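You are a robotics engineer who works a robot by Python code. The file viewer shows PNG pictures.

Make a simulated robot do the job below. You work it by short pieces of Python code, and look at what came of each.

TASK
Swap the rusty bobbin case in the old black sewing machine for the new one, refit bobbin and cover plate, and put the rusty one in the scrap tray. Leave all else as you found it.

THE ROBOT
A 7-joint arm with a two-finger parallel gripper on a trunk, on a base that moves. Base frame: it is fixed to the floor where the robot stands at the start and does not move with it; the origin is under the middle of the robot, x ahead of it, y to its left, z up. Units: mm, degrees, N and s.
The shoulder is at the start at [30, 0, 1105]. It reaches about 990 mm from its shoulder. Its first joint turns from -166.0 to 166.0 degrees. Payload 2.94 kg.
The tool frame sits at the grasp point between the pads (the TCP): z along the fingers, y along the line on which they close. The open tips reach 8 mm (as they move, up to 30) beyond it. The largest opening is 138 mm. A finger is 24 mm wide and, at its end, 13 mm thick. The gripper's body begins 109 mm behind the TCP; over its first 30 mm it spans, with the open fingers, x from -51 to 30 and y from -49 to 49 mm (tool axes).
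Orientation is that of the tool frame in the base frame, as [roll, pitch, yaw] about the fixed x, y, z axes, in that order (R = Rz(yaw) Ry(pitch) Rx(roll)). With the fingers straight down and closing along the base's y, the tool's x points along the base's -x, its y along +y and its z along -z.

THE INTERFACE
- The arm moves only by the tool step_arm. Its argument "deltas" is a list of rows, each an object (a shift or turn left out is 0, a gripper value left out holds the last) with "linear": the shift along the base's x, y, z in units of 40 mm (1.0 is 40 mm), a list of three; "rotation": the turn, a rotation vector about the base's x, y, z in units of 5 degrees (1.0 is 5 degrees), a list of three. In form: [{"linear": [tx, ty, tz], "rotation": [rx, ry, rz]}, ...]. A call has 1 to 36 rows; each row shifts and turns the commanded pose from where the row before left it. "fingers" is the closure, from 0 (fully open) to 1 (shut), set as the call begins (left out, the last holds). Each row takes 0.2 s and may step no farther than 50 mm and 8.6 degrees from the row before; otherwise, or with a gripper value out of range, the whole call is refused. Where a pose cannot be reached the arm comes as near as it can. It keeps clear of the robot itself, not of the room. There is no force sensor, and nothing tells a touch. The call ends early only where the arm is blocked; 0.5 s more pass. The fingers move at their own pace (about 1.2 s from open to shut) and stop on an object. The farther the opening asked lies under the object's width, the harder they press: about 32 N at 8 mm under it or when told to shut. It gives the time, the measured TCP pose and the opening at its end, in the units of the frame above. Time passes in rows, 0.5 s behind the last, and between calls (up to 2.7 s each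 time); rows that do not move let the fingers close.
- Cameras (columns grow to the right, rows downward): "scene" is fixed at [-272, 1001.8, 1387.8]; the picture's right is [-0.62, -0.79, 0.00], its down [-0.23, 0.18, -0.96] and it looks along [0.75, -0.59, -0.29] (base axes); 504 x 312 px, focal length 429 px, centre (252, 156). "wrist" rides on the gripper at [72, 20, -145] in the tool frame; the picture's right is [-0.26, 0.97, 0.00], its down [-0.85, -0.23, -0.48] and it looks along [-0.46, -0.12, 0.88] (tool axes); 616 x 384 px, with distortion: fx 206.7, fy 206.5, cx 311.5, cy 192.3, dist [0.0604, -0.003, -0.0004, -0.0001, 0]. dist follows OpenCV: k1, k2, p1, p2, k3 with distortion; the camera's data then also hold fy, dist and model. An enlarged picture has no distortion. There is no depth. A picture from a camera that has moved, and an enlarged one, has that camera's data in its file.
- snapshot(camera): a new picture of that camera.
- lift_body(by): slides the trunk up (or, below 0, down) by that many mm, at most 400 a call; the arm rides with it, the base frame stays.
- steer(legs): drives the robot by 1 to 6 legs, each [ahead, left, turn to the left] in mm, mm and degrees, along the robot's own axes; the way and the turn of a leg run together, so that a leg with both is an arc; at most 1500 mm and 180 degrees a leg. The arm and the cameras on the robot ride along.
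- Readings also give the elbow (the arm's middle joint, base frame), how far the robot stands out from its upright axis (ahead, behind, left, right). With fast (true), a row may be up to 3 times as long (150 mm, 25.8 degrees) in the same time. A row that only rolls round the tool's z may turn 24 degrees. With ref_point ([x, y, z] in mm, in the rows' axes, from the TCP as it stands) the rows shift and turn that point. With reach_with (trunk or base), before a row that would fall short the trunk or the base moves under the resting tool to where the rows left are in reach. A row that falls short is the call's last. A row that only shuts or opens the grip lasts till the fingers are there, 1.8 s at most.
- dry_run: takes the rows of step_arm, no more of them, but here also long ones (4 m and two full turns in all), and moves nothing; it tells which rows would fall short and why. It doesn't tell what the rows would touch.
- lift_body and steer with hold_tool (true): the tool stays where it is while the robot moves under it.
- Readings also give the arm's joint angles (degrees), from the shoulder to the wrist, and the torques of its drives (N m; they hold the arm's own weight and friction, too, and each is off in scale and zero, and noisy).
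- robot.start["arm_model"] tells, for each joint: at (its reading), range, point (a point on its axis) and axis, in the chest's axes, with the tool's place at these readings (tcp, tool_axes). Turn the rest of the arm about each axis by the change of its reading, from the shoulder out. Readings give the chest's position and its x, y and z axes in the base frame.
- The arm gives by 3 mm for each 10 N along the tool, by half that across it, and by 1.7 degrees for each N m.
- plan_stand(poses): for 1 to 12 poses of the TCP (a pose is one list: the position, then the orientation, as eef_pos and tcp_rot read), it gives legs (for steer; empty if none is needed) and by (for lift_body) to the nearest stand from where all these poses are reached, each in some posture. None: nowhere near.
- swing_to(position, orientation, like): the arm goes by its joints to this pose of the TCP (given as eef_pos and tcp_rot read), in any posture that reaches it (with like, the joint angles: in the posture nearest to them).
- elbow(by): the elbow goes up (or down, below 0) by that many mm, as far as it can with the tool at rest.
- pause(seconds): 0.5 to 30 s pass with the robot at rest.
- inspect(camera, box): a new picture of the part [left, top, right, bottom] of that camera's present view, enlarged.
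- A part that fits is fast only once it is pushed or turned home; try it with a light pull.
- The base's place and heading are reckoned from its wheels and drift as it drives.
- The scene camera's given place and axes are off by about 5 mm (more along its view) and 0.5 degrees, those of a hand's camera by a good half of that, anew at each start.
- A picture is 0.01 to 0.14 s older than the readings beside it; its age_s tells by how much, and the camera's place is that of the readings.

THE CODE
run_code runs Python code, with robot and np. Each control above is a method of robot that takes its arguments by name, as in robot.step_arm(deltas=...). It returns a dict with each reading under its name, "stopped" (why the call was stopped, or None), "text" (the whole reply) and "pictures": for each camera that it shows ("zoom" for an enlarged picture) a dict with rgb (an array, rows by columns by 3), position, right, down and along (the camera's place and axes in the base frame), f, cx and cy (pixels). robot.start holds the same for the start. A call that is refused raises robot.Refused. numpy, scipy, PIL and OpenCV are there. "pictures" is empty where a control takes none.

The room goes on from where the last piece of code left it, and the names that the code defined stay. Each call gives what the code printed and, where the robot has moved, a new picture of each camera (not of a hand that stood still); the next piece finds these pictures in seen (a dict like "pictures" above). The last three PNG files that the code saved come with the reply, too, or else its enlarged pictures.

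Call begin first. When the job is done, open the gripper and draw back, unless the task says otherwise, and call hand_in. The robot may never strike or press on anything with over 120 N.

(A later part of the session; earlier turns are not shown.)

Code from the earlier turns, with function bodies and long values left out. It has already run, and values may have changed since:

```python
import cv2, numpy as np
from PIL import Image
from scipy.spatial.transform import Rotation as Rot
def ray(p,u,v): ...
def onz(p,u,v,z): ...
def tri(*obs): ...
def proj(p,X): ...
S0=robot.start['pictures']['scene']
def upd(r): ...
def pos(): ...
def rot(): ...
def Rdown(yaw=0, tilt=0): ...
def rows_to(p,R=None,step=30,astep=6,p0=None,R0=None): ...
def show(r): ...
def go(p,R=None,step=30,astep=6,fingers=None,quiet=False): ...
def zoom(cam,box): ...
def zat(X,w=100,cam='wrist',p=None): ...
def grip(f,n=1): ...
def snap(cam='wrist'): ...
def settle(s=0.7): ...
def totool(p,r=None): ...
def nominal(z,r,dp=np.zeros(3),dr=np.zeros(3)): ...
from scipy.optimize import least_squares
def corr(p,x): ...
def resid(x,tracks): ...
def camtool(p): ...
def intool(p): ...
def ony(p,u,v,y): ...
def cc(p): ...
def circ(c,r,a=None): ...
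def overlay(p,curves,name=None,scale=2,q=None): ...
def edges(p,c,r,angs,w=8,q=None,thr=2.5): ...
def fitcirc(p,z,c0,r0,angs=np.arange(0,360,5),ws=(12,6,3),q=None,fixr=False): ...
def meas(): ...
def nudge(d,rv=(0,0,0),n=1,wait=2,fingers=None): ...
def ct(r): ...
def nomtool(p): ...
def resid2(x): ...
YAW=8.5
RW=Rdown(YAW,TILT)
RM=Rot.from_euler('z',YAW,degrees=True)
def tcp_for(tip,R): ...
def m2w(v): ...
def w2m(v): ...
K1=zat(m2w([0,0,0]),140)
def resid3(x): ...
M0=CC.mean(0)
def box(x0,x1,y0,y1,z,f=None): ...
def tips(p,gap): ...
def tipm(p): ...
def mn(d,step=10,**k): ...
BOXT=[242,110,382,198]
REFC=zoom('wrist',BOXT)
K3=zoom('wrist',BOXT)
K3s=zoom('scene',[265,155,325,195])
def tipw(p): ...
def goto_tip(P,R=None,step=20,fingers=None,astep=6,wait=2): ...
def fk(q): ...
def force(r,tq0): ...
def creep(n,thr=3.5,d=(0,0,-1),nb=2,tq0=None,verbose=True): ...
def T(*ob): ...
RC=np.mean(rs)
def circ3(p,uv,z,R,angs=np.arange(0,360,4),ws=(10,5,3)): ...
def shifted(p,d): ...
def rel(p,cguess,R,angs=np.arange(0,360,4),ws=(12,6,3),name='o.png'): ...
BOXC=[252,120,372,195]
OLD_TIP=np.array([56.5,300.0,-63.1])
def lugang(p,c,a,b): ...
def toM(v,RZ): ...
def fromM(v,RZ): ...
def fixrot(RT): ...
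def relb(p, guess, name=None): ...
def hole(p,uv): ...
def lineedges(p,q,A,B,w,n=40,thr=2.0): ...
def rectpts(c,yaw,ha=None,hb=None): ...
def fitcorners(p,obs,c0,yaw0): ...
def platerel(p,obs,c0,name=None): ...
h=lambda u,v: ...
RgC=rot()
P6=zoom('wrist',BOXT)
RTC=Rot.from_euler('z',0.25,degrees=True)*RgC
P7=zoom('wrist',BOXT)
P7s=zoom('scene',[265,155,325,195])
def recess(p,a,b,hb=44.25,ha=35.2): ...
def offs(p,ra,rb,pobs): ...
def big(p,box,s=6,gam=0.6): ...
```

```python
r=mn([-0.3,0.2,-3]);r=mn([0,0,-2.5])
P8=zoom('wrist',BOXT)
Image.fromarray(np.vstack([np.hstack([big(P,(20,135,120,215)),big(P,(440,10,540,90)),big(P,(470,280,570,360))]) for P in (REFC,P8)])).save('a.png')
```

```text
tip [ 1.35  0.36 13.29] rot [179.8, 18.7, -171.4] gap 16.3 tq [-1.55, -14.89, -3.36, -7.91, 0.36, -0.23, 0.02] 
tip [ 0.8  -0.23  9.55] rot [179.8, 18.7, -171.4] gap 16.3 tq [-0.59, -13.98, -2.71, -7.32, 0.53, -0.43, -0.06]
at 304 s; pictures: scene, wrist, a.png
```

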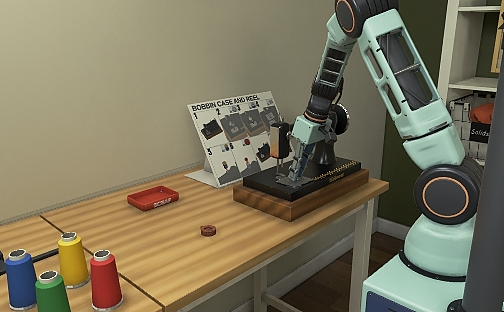

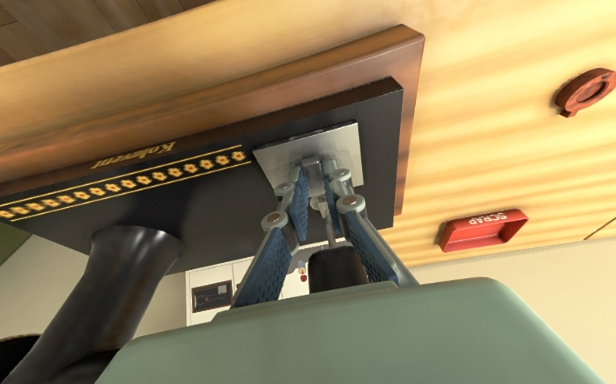

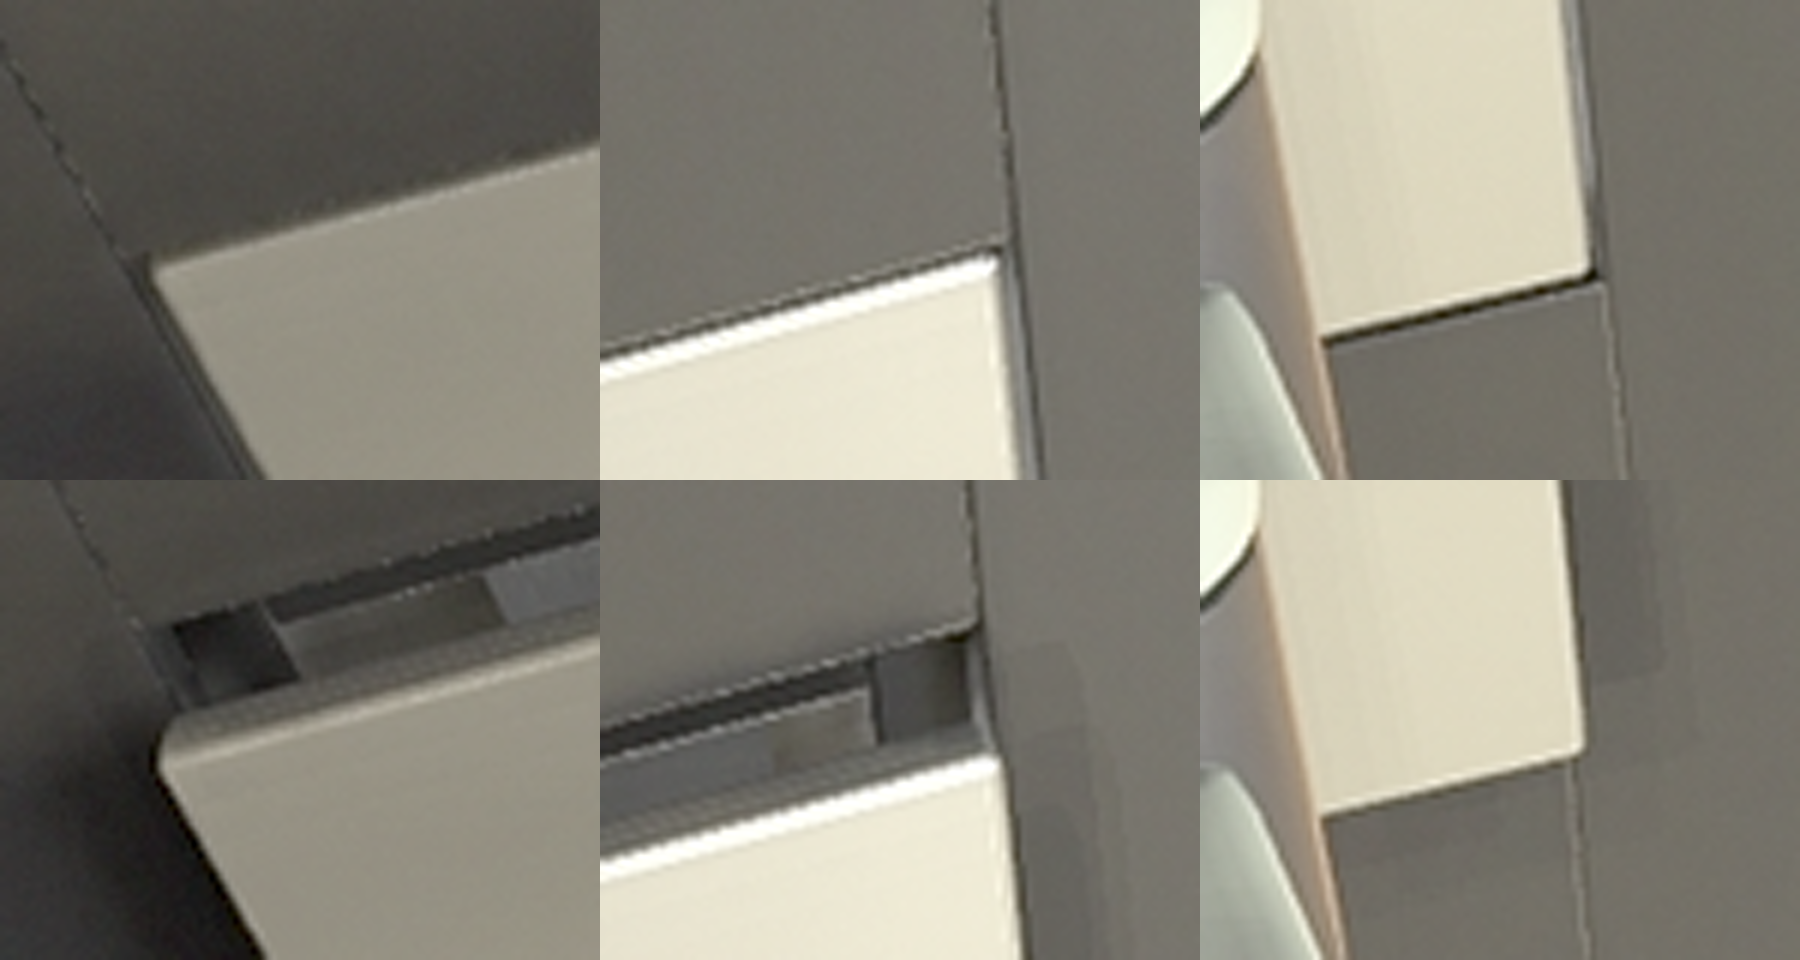

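```python
POB={0:h(96,363),1:h(1014,114),2:h(1067,651)}
d,dy=offs(P8,(143/6+20-.4,(630-480)/6+135-.4),((979-600)/6+440-.4,(624-480)/6+10-.4),POB)
d=d-[-0.75,0.06,0.99];print(d)
if np.hypot(d[0],d[1])>0.3: r=mn([-d[0],-d[1],-0.5])
r,tq0=creep(9,thr=3.5)
P9=zoom('wrist',BOXT)
Image.fromarray(np.vstack([np.hstack([big(P,(20,135,120,215)),big(P,(440,10,540,90)),big(P,(470,280,570,360))]) for P in (REFC,P9)])).save('a.png')
Image.fromarray(zoom('scene',[265,155,325,195])['rgb']).save('s.png')
```

```text
recess m [-0.91 -0.24 -1.78] plate-recess [0.26 0.09 6.29] dyaw -0.12
[1.01 0.03 5.3 ]
tip [-0.37 -1.27  8.63] rot [179.8, 18.7, -171.4] gap 16.3 tq [-1.23, -13.75, -3.07, -7.96, 0.35, -0.26, 0.02] 
0 tipm [-0.26  0.63  9.3 ] F [0. 0. 0.] gap 16.3 
1 tipm [-0.93 -0.    7.6 ] F [ 0.06 -0.06 -0.05] gap 16.3 
2 tipm [-0.84 -0.15  7.39] F [-0.05 -0.14  0.35] gap 16.3 
3 tipm [0.34 0.18 6.98] F [-0.98 -0.08  2.63] gap 16.3 
4 tipm [ 0.14 -0.22  4.35] F [ 0.24 -0.47  0.25] gap 16.3 
5 tipm [ 0.08 -0.2   4.38] F [0.2  0.13 3.43] gap 16.3 
6 tipm [ 0.12 -0.2   4.42] F [0.34 0.36 4.87] gap 16.3
at 309 s; pictures: scene, wrist, a.png, s.png
```

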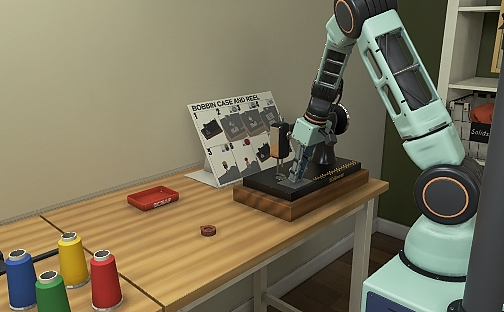

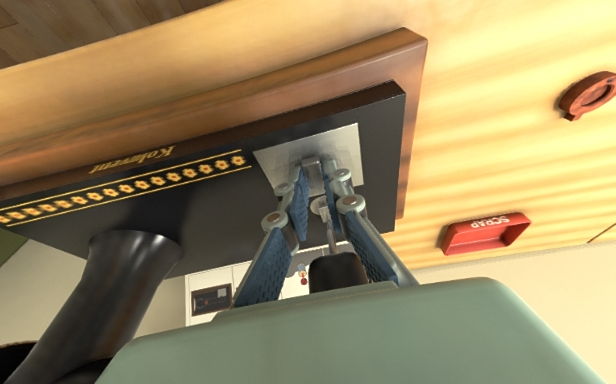

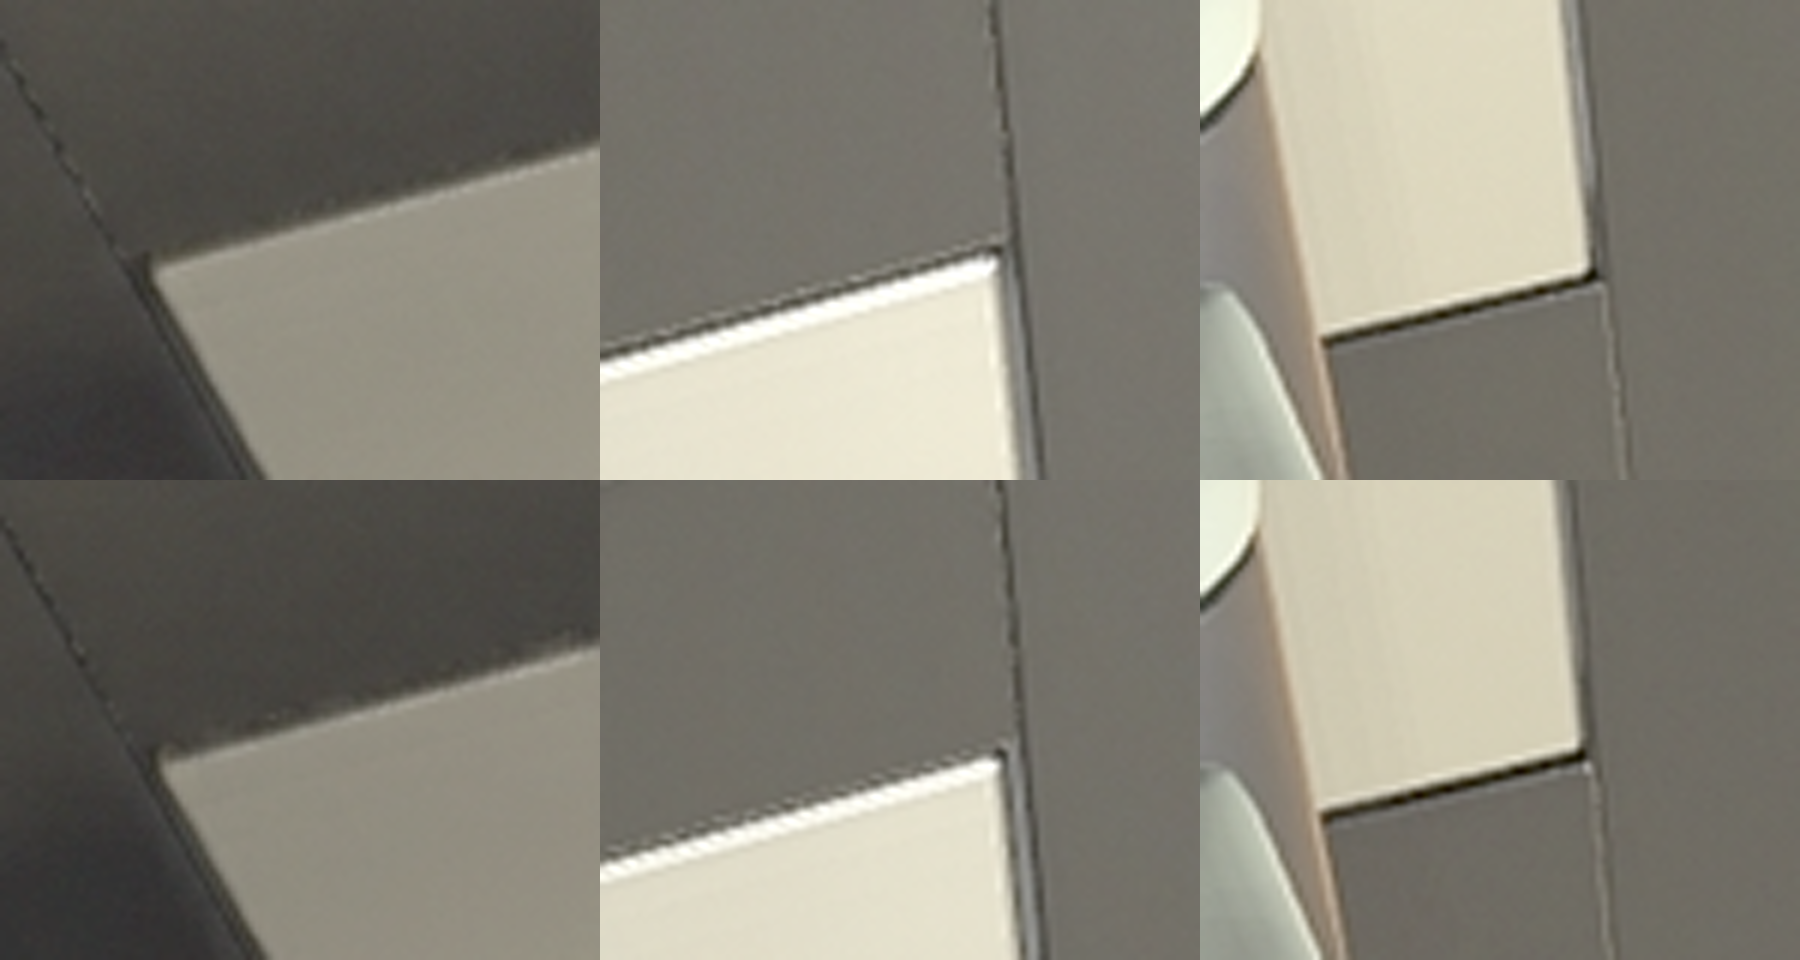

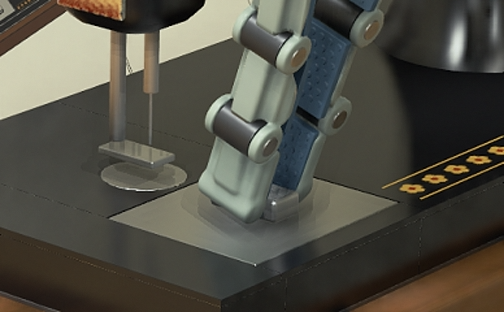

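```python
r,_=creep(2,thr=9,tq0=tq0)
r=mn([0,0,3.8]);print(force(r,tq0))
r=grip(0.75,3)
r=mn([0,0,12]);r=mn([-5,0,17])
P10=zat(m2w([0,0,0]),140)
r=mn([-35,0,22])
r=goto_tip(m2w([-30,200,55]),RW,fingers=0.62)
Sa=zoom('scene',[240,140,330,205])
old=np.array(Image.open('003_zoom.png').convert('RGB')) if __import__('os').path.exists('003_zoom.png') else None
Image.fromarray(np.vstack([K1['rgb'],P10['rgb']])).save('a.png')
if old is not None: Image.fromarray(cv2.resize(np.vstack([old,Sa['rgb']]),None,fx=1.5,fy=1.5)).save('s.png')
else: Image.fromarray(Sa['rgb']).save('s.png')
```

```text
0 tipm [ 0.17 -0.19  4.36] F [-0.42  0.88  7.56] gap 16.3 
1 tipm [ 0.14 -0.2   4.41] F [ 0.66 -0.24  7.4 ] gap 16.3 
tip [ 0.11 -0.26  4.39] rot [179.9, 18.4, -171.4] gap 16.3 tq [-0.99, -13.88, -2.81, -6.89, 0.33, -0.2, 0.08] 
[ 0.35 -0.05  1.33]
tip [-0.57  0.66 15.8 ] rot [179.9, 18.4, -171.4] gap 34.5 tq [-0.62, -13.25, -2.64, -7.46, 0.42, -0.28, -0.05] 
tip [-4.68  1.46 33.41] rot [179.9, 18.4, -171.4] gap 34.5 tq [-0.4, -12.67, -2.54, -7.52, 0.48, -0.24, -0.07] 
tip [-39.41   1.12  54.8 ] rot [179.9, 18.4, -171.3] gap 34.5 tq [-0.97, -10.35, -2.13, -7.91, 0.32, -0.27, 0.03] 
tipw [533.27 370.05 987.65] tipm [-30.14 198.62  54.58] rot [-180.0, 17.9, -171.5] gap 52.6 q [-52.2, 11.3, -55.9, 120.3, 16.8, 36.4, -14.1] tq [-0.84, -8.67, -1.18, -7.43, 0.2, -0.5, -0.07]
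at 318 s; pictures: scene, wrist, a.png, s.png
```

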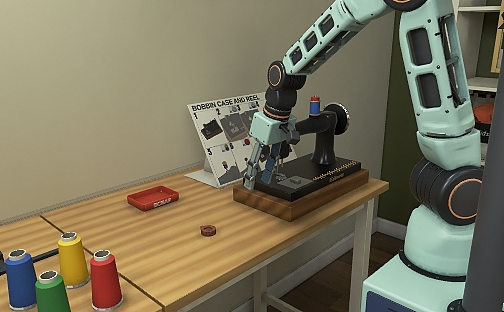

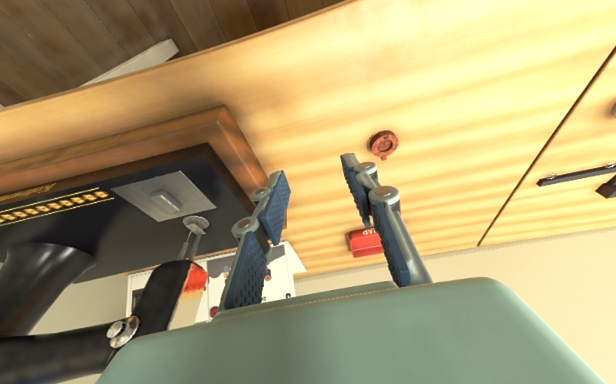

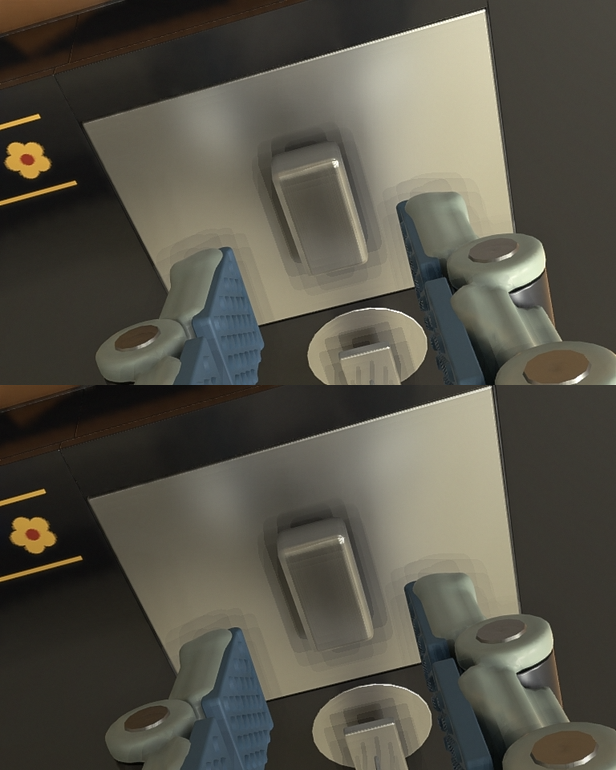

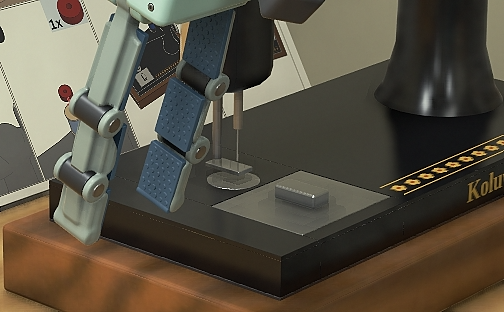

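```python
RO=Rdown(12,25)
r=goto_tip([640,420,985],Rdown(12,30),fingers=0.2)
T1=zat([890,490,870],130)
r=goto_tip([640,540,985],Rdown(5,30))
T2=zat([890,490,870],130)
```

```text
tipw [639.12 421.43 984.84] tipm [ 82.13 233.8   51.78] rot [-179.7, 30.1, -167.9] gap 110.0 q [-38.9, 21.3, -41.0, 111.7, 34.2, 24.7, -28.0] tq [-1.29, -13.81, -2.35, -7.42, 0.24, -0.93, -0.02] 
tipw [638.39 539.56 986.65] tipm [ 98.88 350.74  53.59] rot [-180.0, 30.1, -174.7] gap 110.0 q [-60.7, 33.1, -53.5, 102.1, 31.3, 30.4, -1.6] tq [-0.98, -15.15, -4.3, -7.06, 0.07, -1.04, -0.07]
at 322 s; pictures: scene, wrist, 757_zoom.png, 762_zoom.png
```

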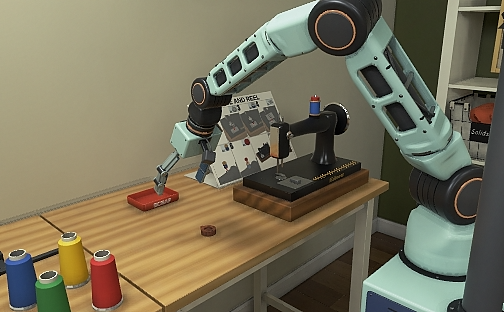

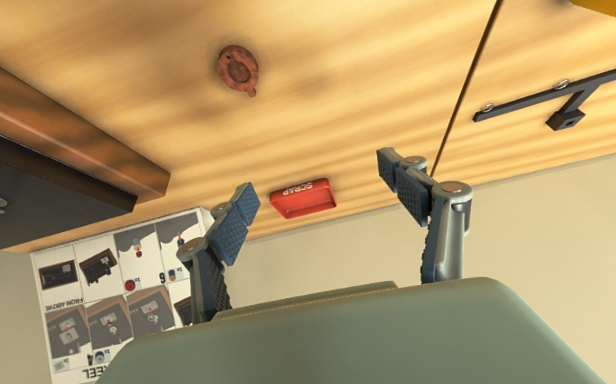

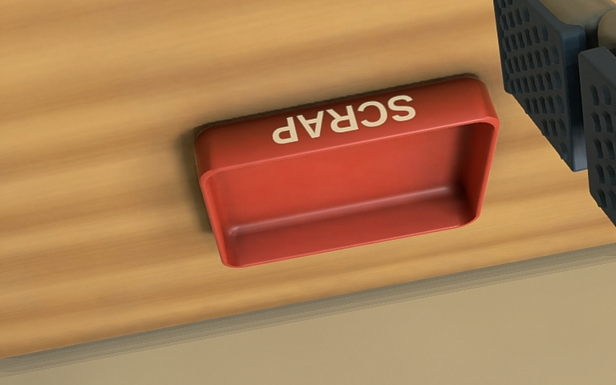

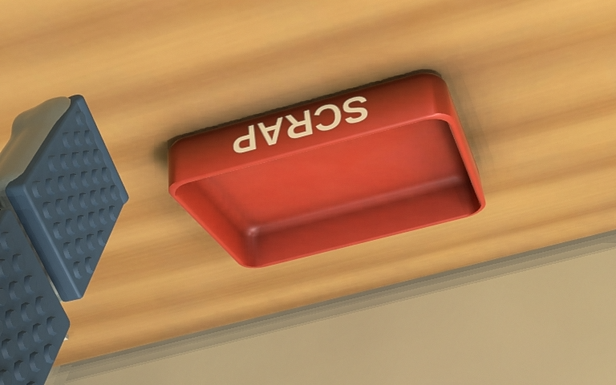

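```python
TC=[]
for a,b in [((201,174),(169,187)),((499,118),(453,114)),((478,221),(486,210)),((225,267),(244,268))]:
    X,e=tri((cc(T1),*a),(cc(T2),*b));TC.append(X);print(X,e)
TC=np.array(TC);print(TC.mean(0),np.linalg.norm(TC[0]-TC[1]),np.linalg.norm(TC[1]-TC[2]))
print(onz(cc(T2),300,104,858.5),onz(cc(T1),340,97,858.5))
TR=TC.mean(0)
for tl in (25,32,38):
    Rt=Rdown(10,tl);rows=rows_to(tcp_for([TR[0],TR[1],925],Rt),Rt,200,20)+rows_to([0,0,-52],None,200,p0=[0,0,0])
    print(tl,robot.dry_run(deltas=rows)['text'])
```

```text
[845.22 435.5  881.35] [0.02 0.02]
[831.12 561.96 879.75] [0.15 0.15]
[917.18 572.68 883.57] [0.07 0.07]
[933.78 447.04 883.56] [0.11 0.11]
[881.82 504.3  882.06] 127.24951455715872 86.80818293239717
[834.29 498.11 858.5 ] [832.98 498.84 858.5 ]
25 would fall short: row 2, 3 (row 2: the arm is stretched; short by 7.0 mm and 0.0 degrees; another posture of the arm reaches the last pose; with reach_with the robot looks for a place from which the rows are in reach)
32 every row is in reach
38 every row is in reach
at 322 s; pictures: scene, wrist
```

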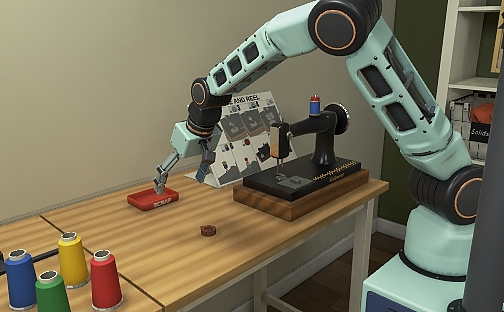

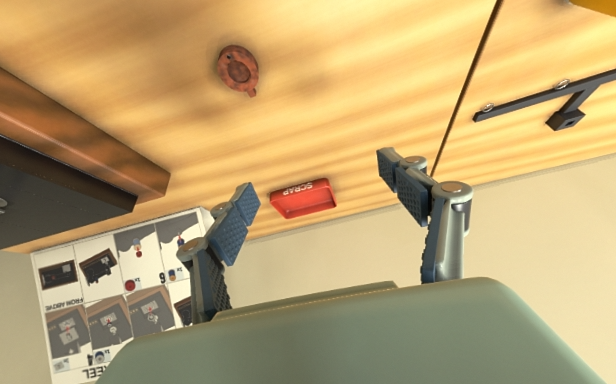

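```python
RO=Rdown(8.5,33)
OC=m2w(OLD_TIP-[5,0,-1.8]);print(OC)
r=goto_tip(OC+RM.apply([5,0,70]),RO,fingers=0.6)
r=goto_tip(OC+RM.apply([5,0,22]),RO,step=12)
O1=zoom('wrist',BOXC);d,c=rel(O1,OC,RC,ws=(20,8,3))
```

```text
[599.03 482.38 871.76]
tipw [604.71 484.15 941.11] tipm [ 57.37 300.92   8.05] rot [-180.0, 32.9, -171.6] gap 55.0 q [-50.7, 24.0, -41.2, 119.4, 35.5, 11.8, -16.6] tq [-1.58, -12.51, -2.78, -7.23, 0.02, -0.91, 0.02] 
tipw [605.26 482.29 893.72] tipm [ 57.64 298.99 -39.34] rot [-180.0, 32.9, -171.6] gap 55.0 q [-37.5, 26.9, -25.8, 121.1, 39.7, 3.3, -21.8] tq [-0.91, -14.97, -1.88, -6.17, 0.02, -0.85, -0.03] 
centre m [ 51.67 299.23 -60.91] tip - centre [ 5.97 -0.24 21.58] e 0.041
at 325 s; pictures: scene, wrist, o.png
```

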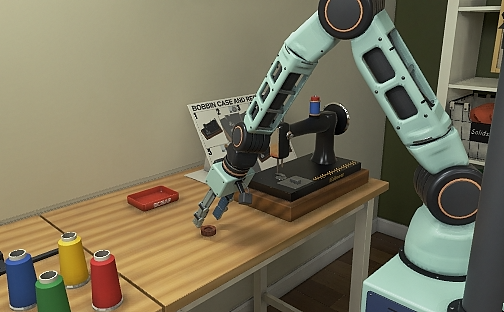

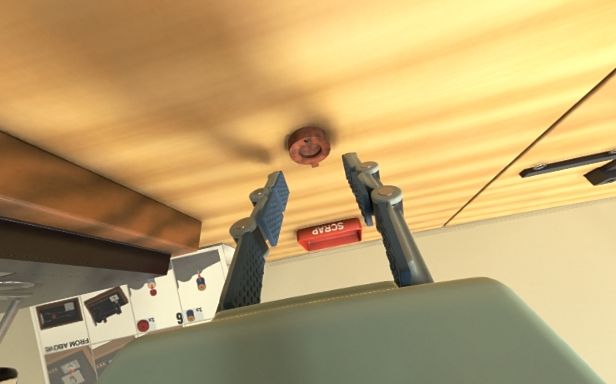

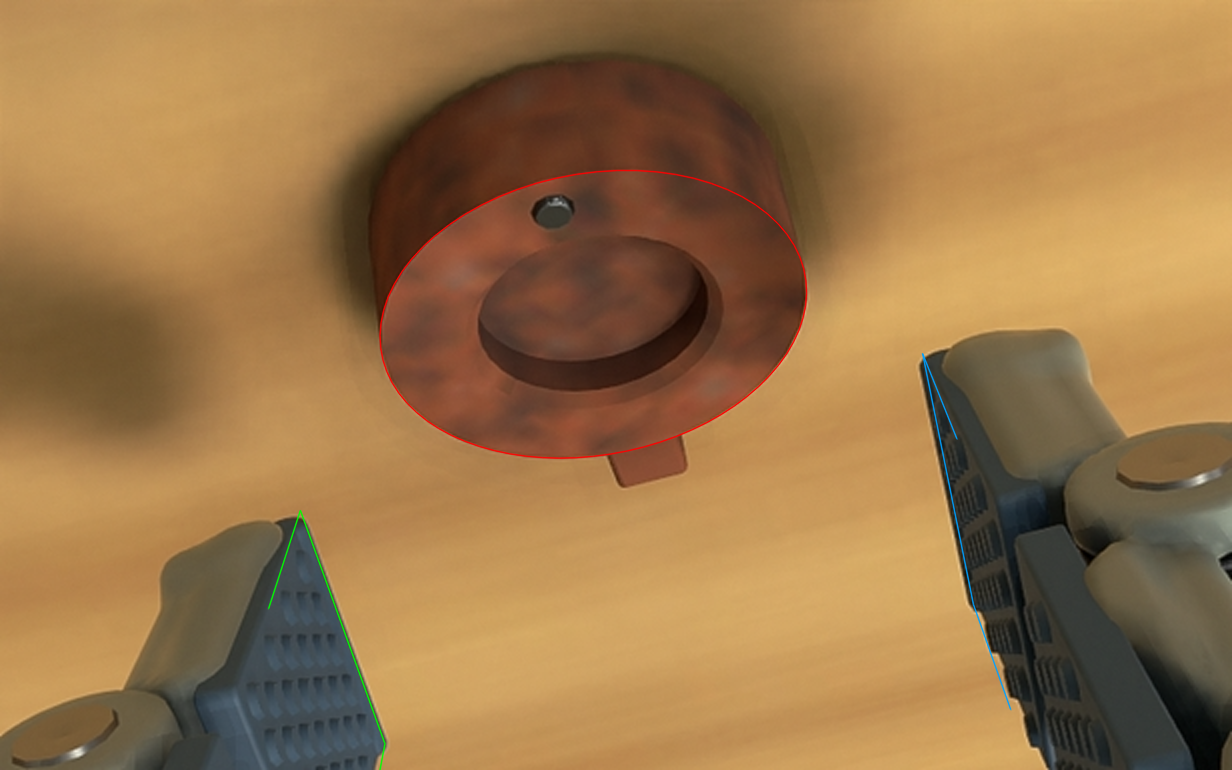

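```python
r=mn(np.array([5.5,0,4])-d,step=5)
O2=zoom('wrist',BOXC);d,c=rel(O2,c,RC,ws=(20,8,3),name=None);print(r['joint angles'])
r=mn(np.array([5.5,0,-2.8])-d,step=3)
O2=zoom('wrist',BOXC);d,c=rel(O2,c,RC,ws=(20,8,3),name=None);print(r['joint angles'])
r=grip(0.69);r=grip(0.80,3);r=settle();show(r)
r=mn([0,0,10],step=4);r=mn([10,0,50],step=10)
O3=zoom('wrist',BOXC)
```

```text
tip [ 57.32 298.72 -58.35] rot [-180.0, 32.9, -171.6] gap 55.0 tq [-1.09, -15.82, -1.4, -5.93, 0.05, -0.86, -0.02] 
centre m [ 50.69 299.21 -61.58] tip - centre [ 6.64 -0.49  3.23] e 0.04
[-32.0, 28.6, -19.5, 121.3, 39.7, -0.1, -22.5]
tip [ 55.26 299.61 -64.46] rot [-180.0, 32.9, -171.7] gap 55.0 tq [-0.74, -15.17, -1.17, -5.8, -0.02, -0.99, -0.03] 
centre m [ 50.25 299.54 -61.33] tip - centre [ 5.01  0.07 -3.13] e 0.057
[-30.5, 29.0, -17.5, 121.7, 39.5, -1.5, -22.4]
t 329.7 pos [588.8, 480.2, 894.2] rot [-180.0, 32.9, -171.6] gap 39.6 stopped None
tip [ 54.8  300.73 -53.99] rot [180.0, 32.8, -171.8] gap 39.6 tq [-1.01, -14.89, -1.38, -6.36, 0.04, -1.08, -0.03] 
tip [ 65.19 298.01  -4.97] rot [180.0, 32.8, -171.7] gap 39.6 tq [-0.7, -13.53, -2.03, -6.82, 0.2, -1.13, -0.08]
at 333 s; pictures: scene, wrist, 778_zoom.png, 781_zoom.png, 789_zoom.png
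```

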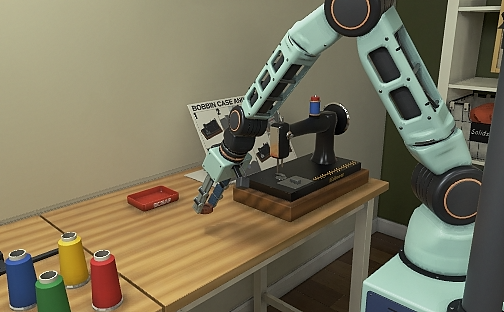

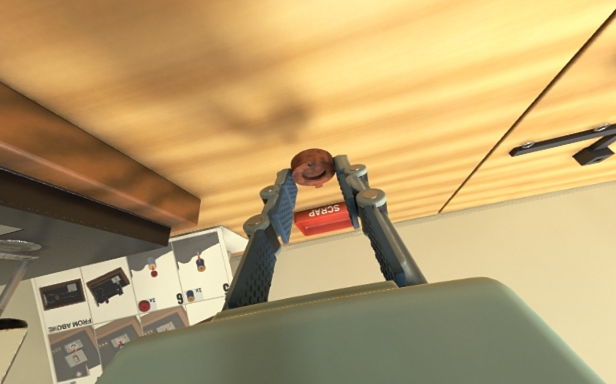

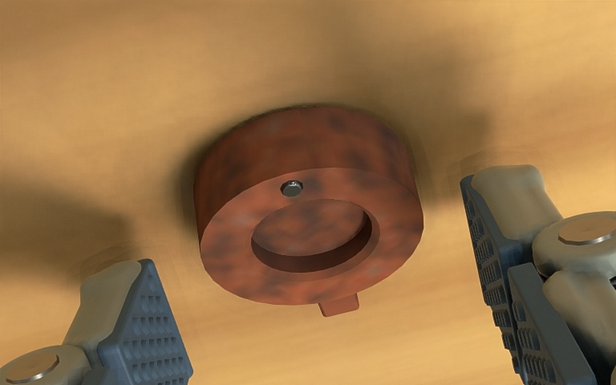

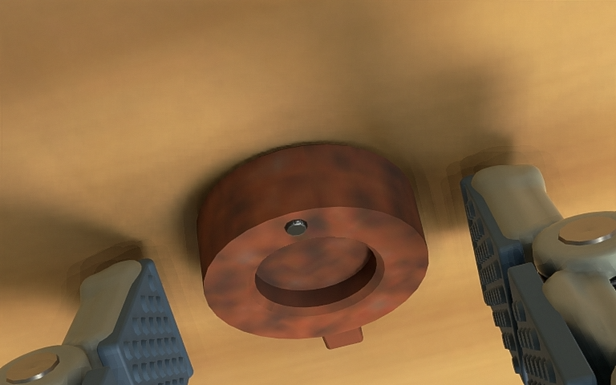

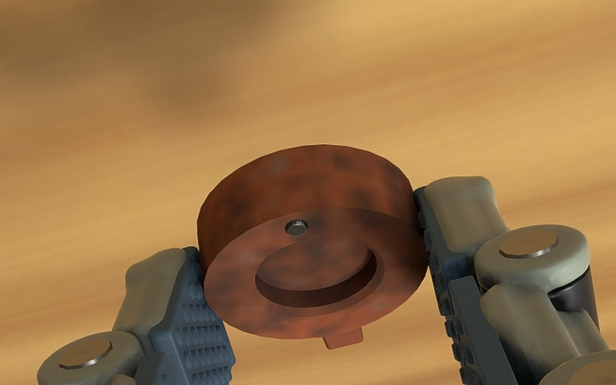

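```python
r=goto_tip([760,490,930],RO,step=20)
r=goto_tip([881,504,915],RO,step=12,wait=4)
O4=zoom('wrist',[222,85,402,215]);O4s=zoom('scene',[115,160,205,216])
print(r['text'])
```

```text
tipw [757.44 490.41 930.27] tipm [209.36 284.53  -2.79] rot [-180.0, 33.3, -171.7] gap 39.6 q [-32.3, 43.2, -33.6, 87.9, 38.6, 24.5, -18.3] tq [-0.94, -20.6, -3.6, -7.54, 0.27, -1.11, -0.04] 
tipw [882.4  504.18 916.15] tipm [334.98 279.68 -16.91] rot [180.0, 33.1, -171.1] gap 39.6 q [-20.8, 65.2, -35.5, 46.8, 37.6, 42.5, -8.2] tq [-0.84, -25.16, -3.68, -7.94, 0.14, -1.07, 0.0] 
clock: 337.7
eef_pos: [867.6, 503.8, 939.8]
tcp_rot: [180.0, 33.1, -171.1]
finger_gap: 39.6
joint angles: [-20.8, 65.2, -35.5, 46.8, 37.6, 42.5, -8.2]
joint torques: [-0.84, -25.16, -3.68, -7.94, 0.14, -1.07, 0.0]
elbow: [376.6, 445.0, 1229.1]
joints allow a turn about the tool's z of: [190.0, -190.0]
trunk travel left (down, up): [-325.0, 129.0]
robot x, y, heading: [42.5, 291.5, 8.1]
stands out: [875.0, 283.0, 283.0, 283.0]
chest position: [39.7, 291.6, 1103.2]
chest axes: [[0.9897, 0.143, -0.0001], [-0.143, 0.9897, 0.0], [0.0001, 0.0, 1.0]]
at 338 s; pictures: scene, wrist, 797_zoom.png, 798_zoom.png
```

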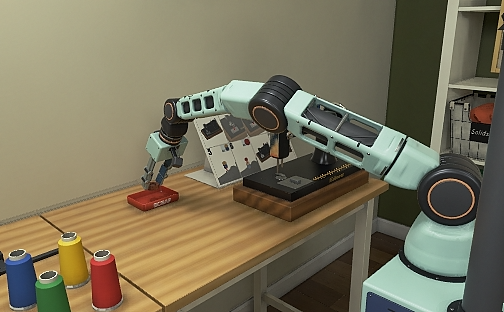

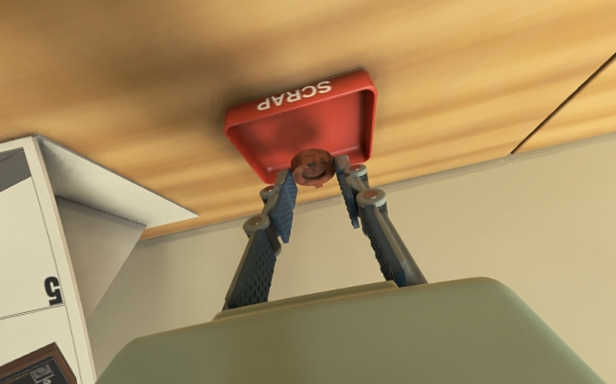

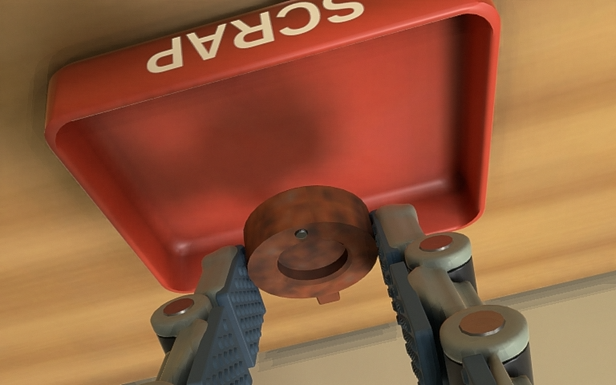

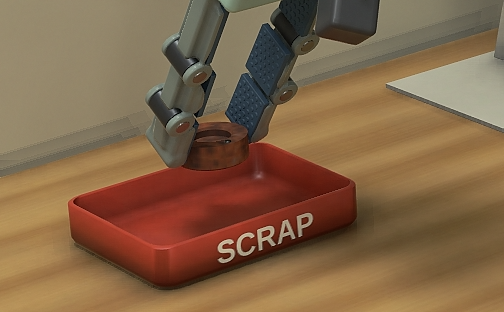

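```python
Pc=np.array([onz(cc(O4),*uv,882) for uv in [(46,134),(502,2),(484,218),(165,292)]]);print(Pc,Pc.mean(0),tipw(O4))
dd=RM.inv().apply(Pc.mean(0)-tipw(O4));print(dd)
r=mn([dd[0]+4,dd[1],-18],step=8);r=mn([0,0,-15],step=6)
r,tq0=creep(18,thr=3)
O5=zoom('wrist',[222,105,402,235]);O5s=zoom('scene',[115,160,205,216])
```

```text
[[848.6  434.78 882.  ]
 [828.53 560.13 882.  ]
 [921.21 573.21 882.  ]
 [938.58 444.46 882.  ]] [884.23 503.15 882.  ] [882.4  504.18 916.15]
[  1.65  -1.3  -34.15]
tip [340.71 279.07 -35.7 ] rot [180.0, 33.1, -171.1] gap 39.6 tq [-1.37, -25.88, -3.65, -7.44, 0.13, -1.11, 0.02] 
tip [340.1 278.8 -50.9] rot [180.0, 33.1, -171.1] gap 39.6 tq [-0.8, -26.0, -3.5, -7.77, 0.12, -1.06, -0.04] 
0 tipm [340.95 277.52 -51.97] F [0. 0. 0.] gap 39.6 
1 tipm [341.38 278.93 -52.33] F [-0.    0.08  0.22] gap 39.6 
2 tipm [340.65 278.26 -54.82] F [ 0.4   0.08 -0.16] gap 39.6 
3 tipm [339.97 277.86 -55.05] F [ 0.29  0.05 -0.18] gap 39.6 
4 tipm [340.01 278.49 -56.69] F [ 0.24  0.03 -0.08] gap 39.6 
5 tipm [340.   278.59 -56.73] F [ 0.1   0.02 -0.08] gap 39.6 
6 tipm [340.06 278.26 -58.14] F [-0.42 -0.12  0.44] gap 39.6 
7 tipm [341.46 278.6  -58.8 ] F [ 0.49  0.08 -0.46] gap 39.6 
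8 tipm [339.94 278.73 -59.59] F [-0.02  0.15  0.56] gap 39.6 
9 tipm [339.22 278.42 -61.28] F [-0.09 -0.12  0.7 ] gap 39.6 
10 tipm [339.77 278.08 -61.24] F [0.04 0.17 2.17] gap 39.6 
11 tipm [340.5  279.47 -60.08] F [0.26 0.28 3.69] gap 39.6
at 349 s; pictures: scene, wrist, 828_zoom.png, 829_zoom.png
```

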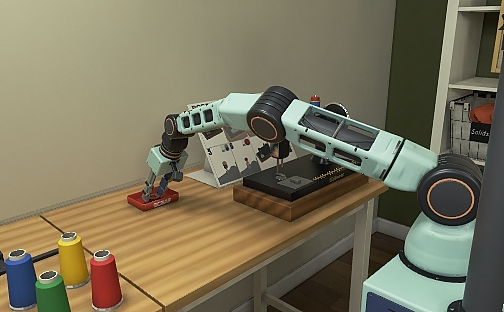

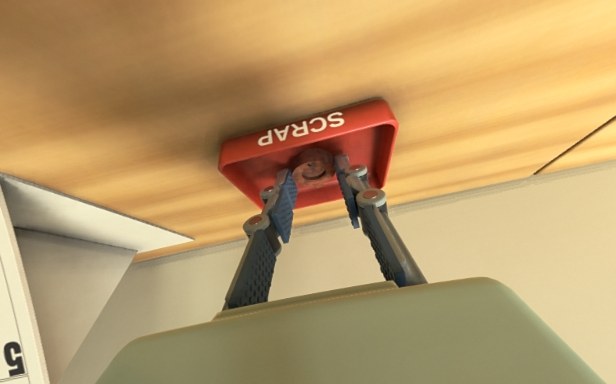

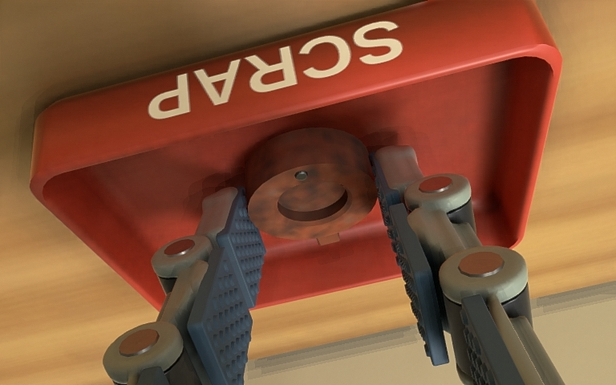

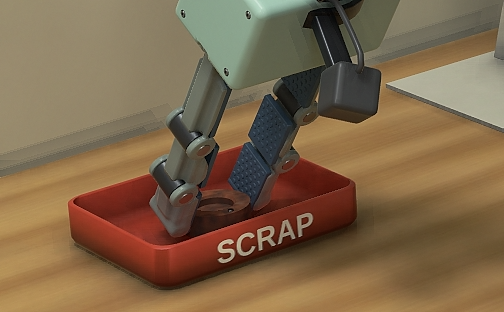

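```python
r=mn([0,0,1.5])
r=grip(0.62,3)
r=mn([0,0,20],step=7);r=mn([-10,0,35],step=12)
r=goto_tip([740,480,990],Rdown(8.5,30),fingers=0.0)
Fa=zat([884,503,870],110)
r=goto_tip([500,400,1080],Rdown(8.5,10))
r=goto_tip([440,330,1120],Rdown(8.5,0));r=settle(1)
Fb=zat(m2w([0,0,0]),110)
Sf=snap('scene');Fc=zoom('scene',[240,140,330,205]);Fd=zoom('scene',[120,175,220,265])
Image.fromarray(cv2.resize(np.vstack([S0['rgb'],Sf['rgb']]),None,fx=2,fy=2,interpolation=cv2.INTER_CUBIC)).save('f1.png')
Image.fromarray(np.vstack([Fa['rgb'],Fb['rgb']])).save('f2.png')
Image.fromarray(np.vstack([Fc['rgb'],Fd['rgb']])).save('f3.png')
```

```text
tip [340.54 279.52 -60.07] rot [-180.0, 33.2, -171.2] gap 39.6 tq [-1.06, -23.18, -3.13, -6.32, 0.07, -0.52, -0.05] 
tip [340.73 279.4  -41.17] rot [179.7, 32.8, -171.4] gap 52.5 tq [-0.98, -25.09, -3.55, -8.07, 0.14, -1.12, -0.05] 
tip [331.48 277.47  -6.53] rot [179.7, 32.8, -171.4] gap 52.5 tq [-0.91, -24.61, -3.84, -7.9, 0.14, -0.98, 0.0] 
tipw [739.21 481.45 990.55] tipm [190.   278.36  57.49] rot [179.9, 30.1, -171.5] gap 137.4 q [-36.5, 38.5, -41.1, 86.2, 35.4, 36.0, -15.6] tq [-0.88, -18.38, -3.89, -8.03, 0.1, -0.8, 0.02] 
tipw [ 500.64  399.57 1078.94] tipm [-58.06 232.65 145.87] rot [-179.9, 10.0, -171.2] gap 137.4 q [-59.8, 4.5, -56.4, 107.2, 3.4, 60.4, 1.8] tq [-0.68, -6.51, -0.57, -8.54, 0.12, -0.2, -0.08] 
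tipw [ 440.76  329.04 1120.96] tipm [-127.71  171.74  187.9 ] rot [180.0, 0.0, -171.7] gap 137.4 q [-57.0, -3.8, -57.4, 104.6, -3.2, 77.6, 0.2] tq [-0.61, -3.87, 0.47, -8.4, 0.16, 0.09, -0.09]
at 361 s; pictures: scene, wrist, f1.png, f2.png, f3.png
```

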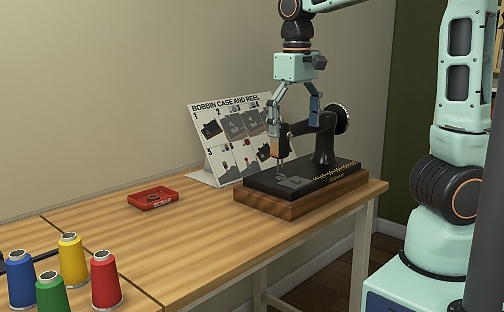

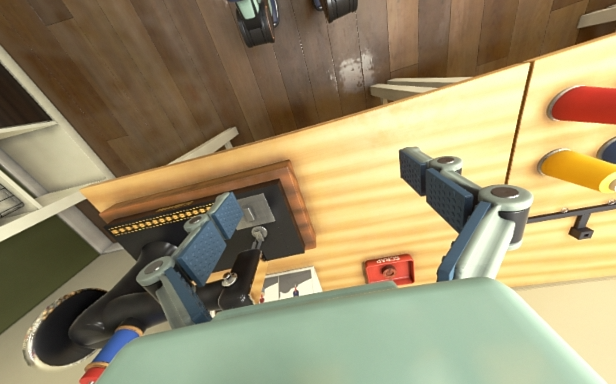

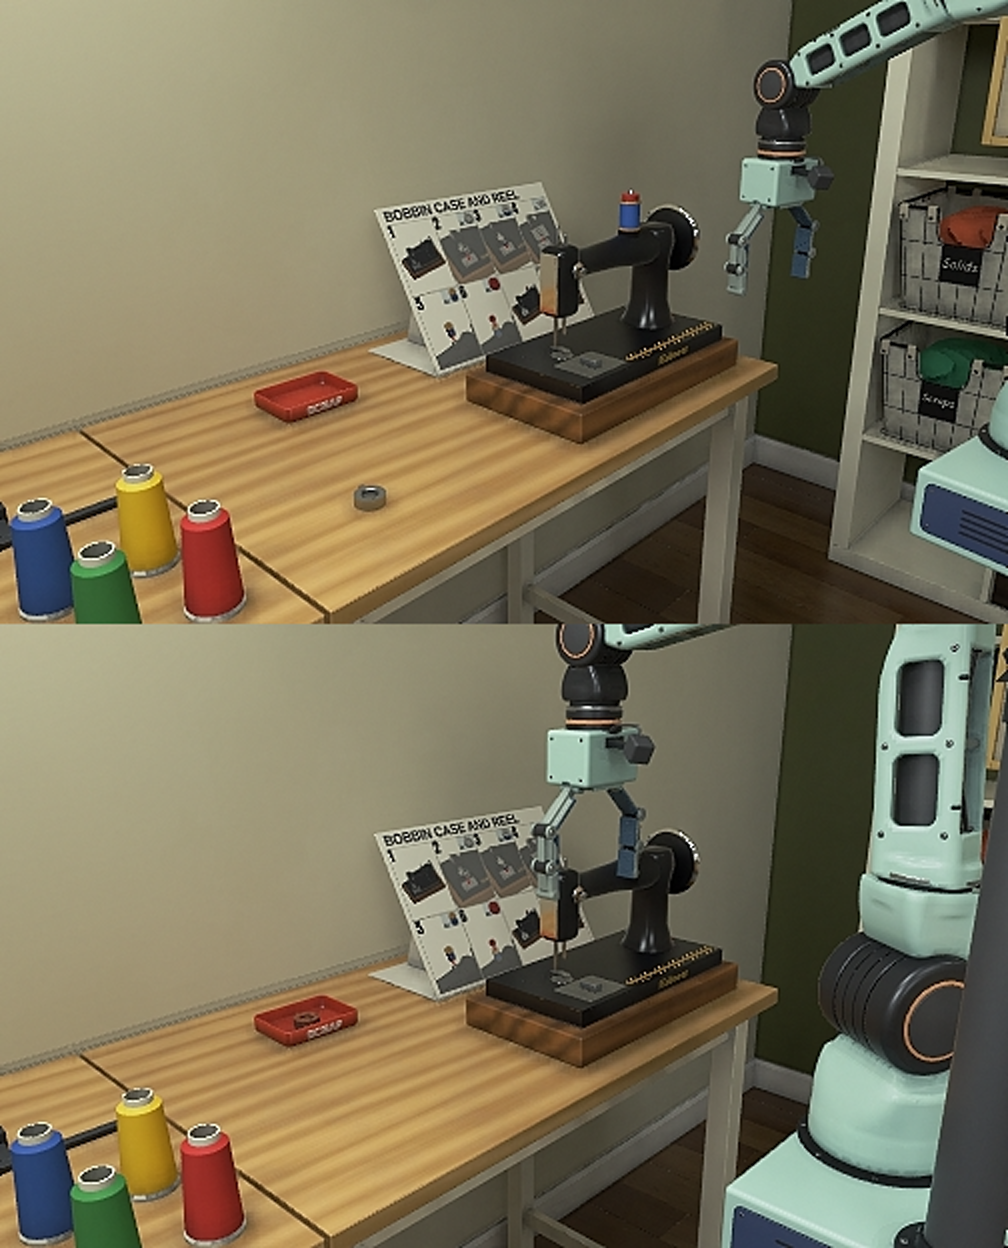

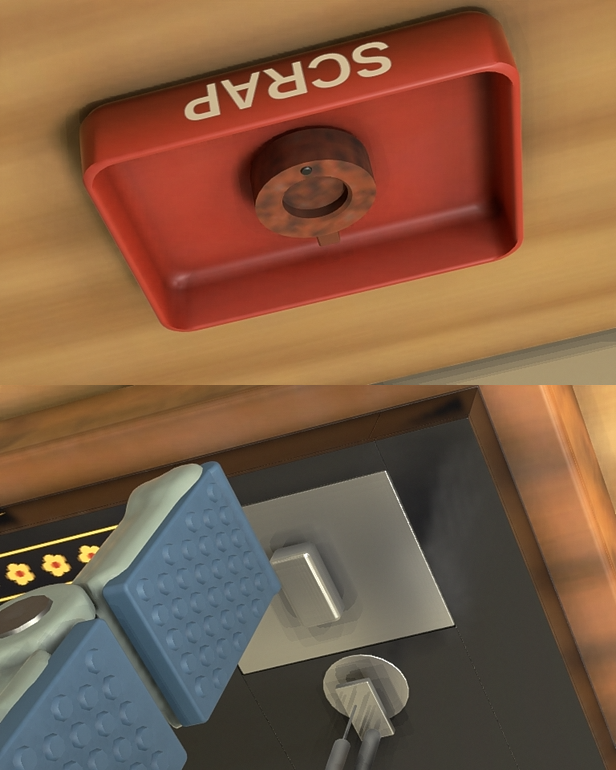

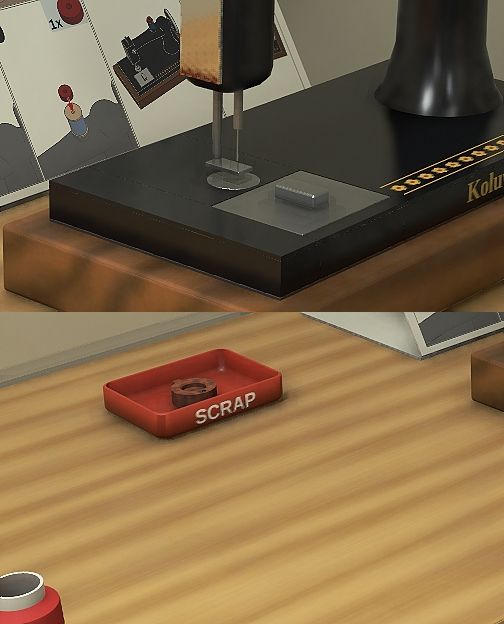

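Request:
hand_in()

```text
Handed in.
```

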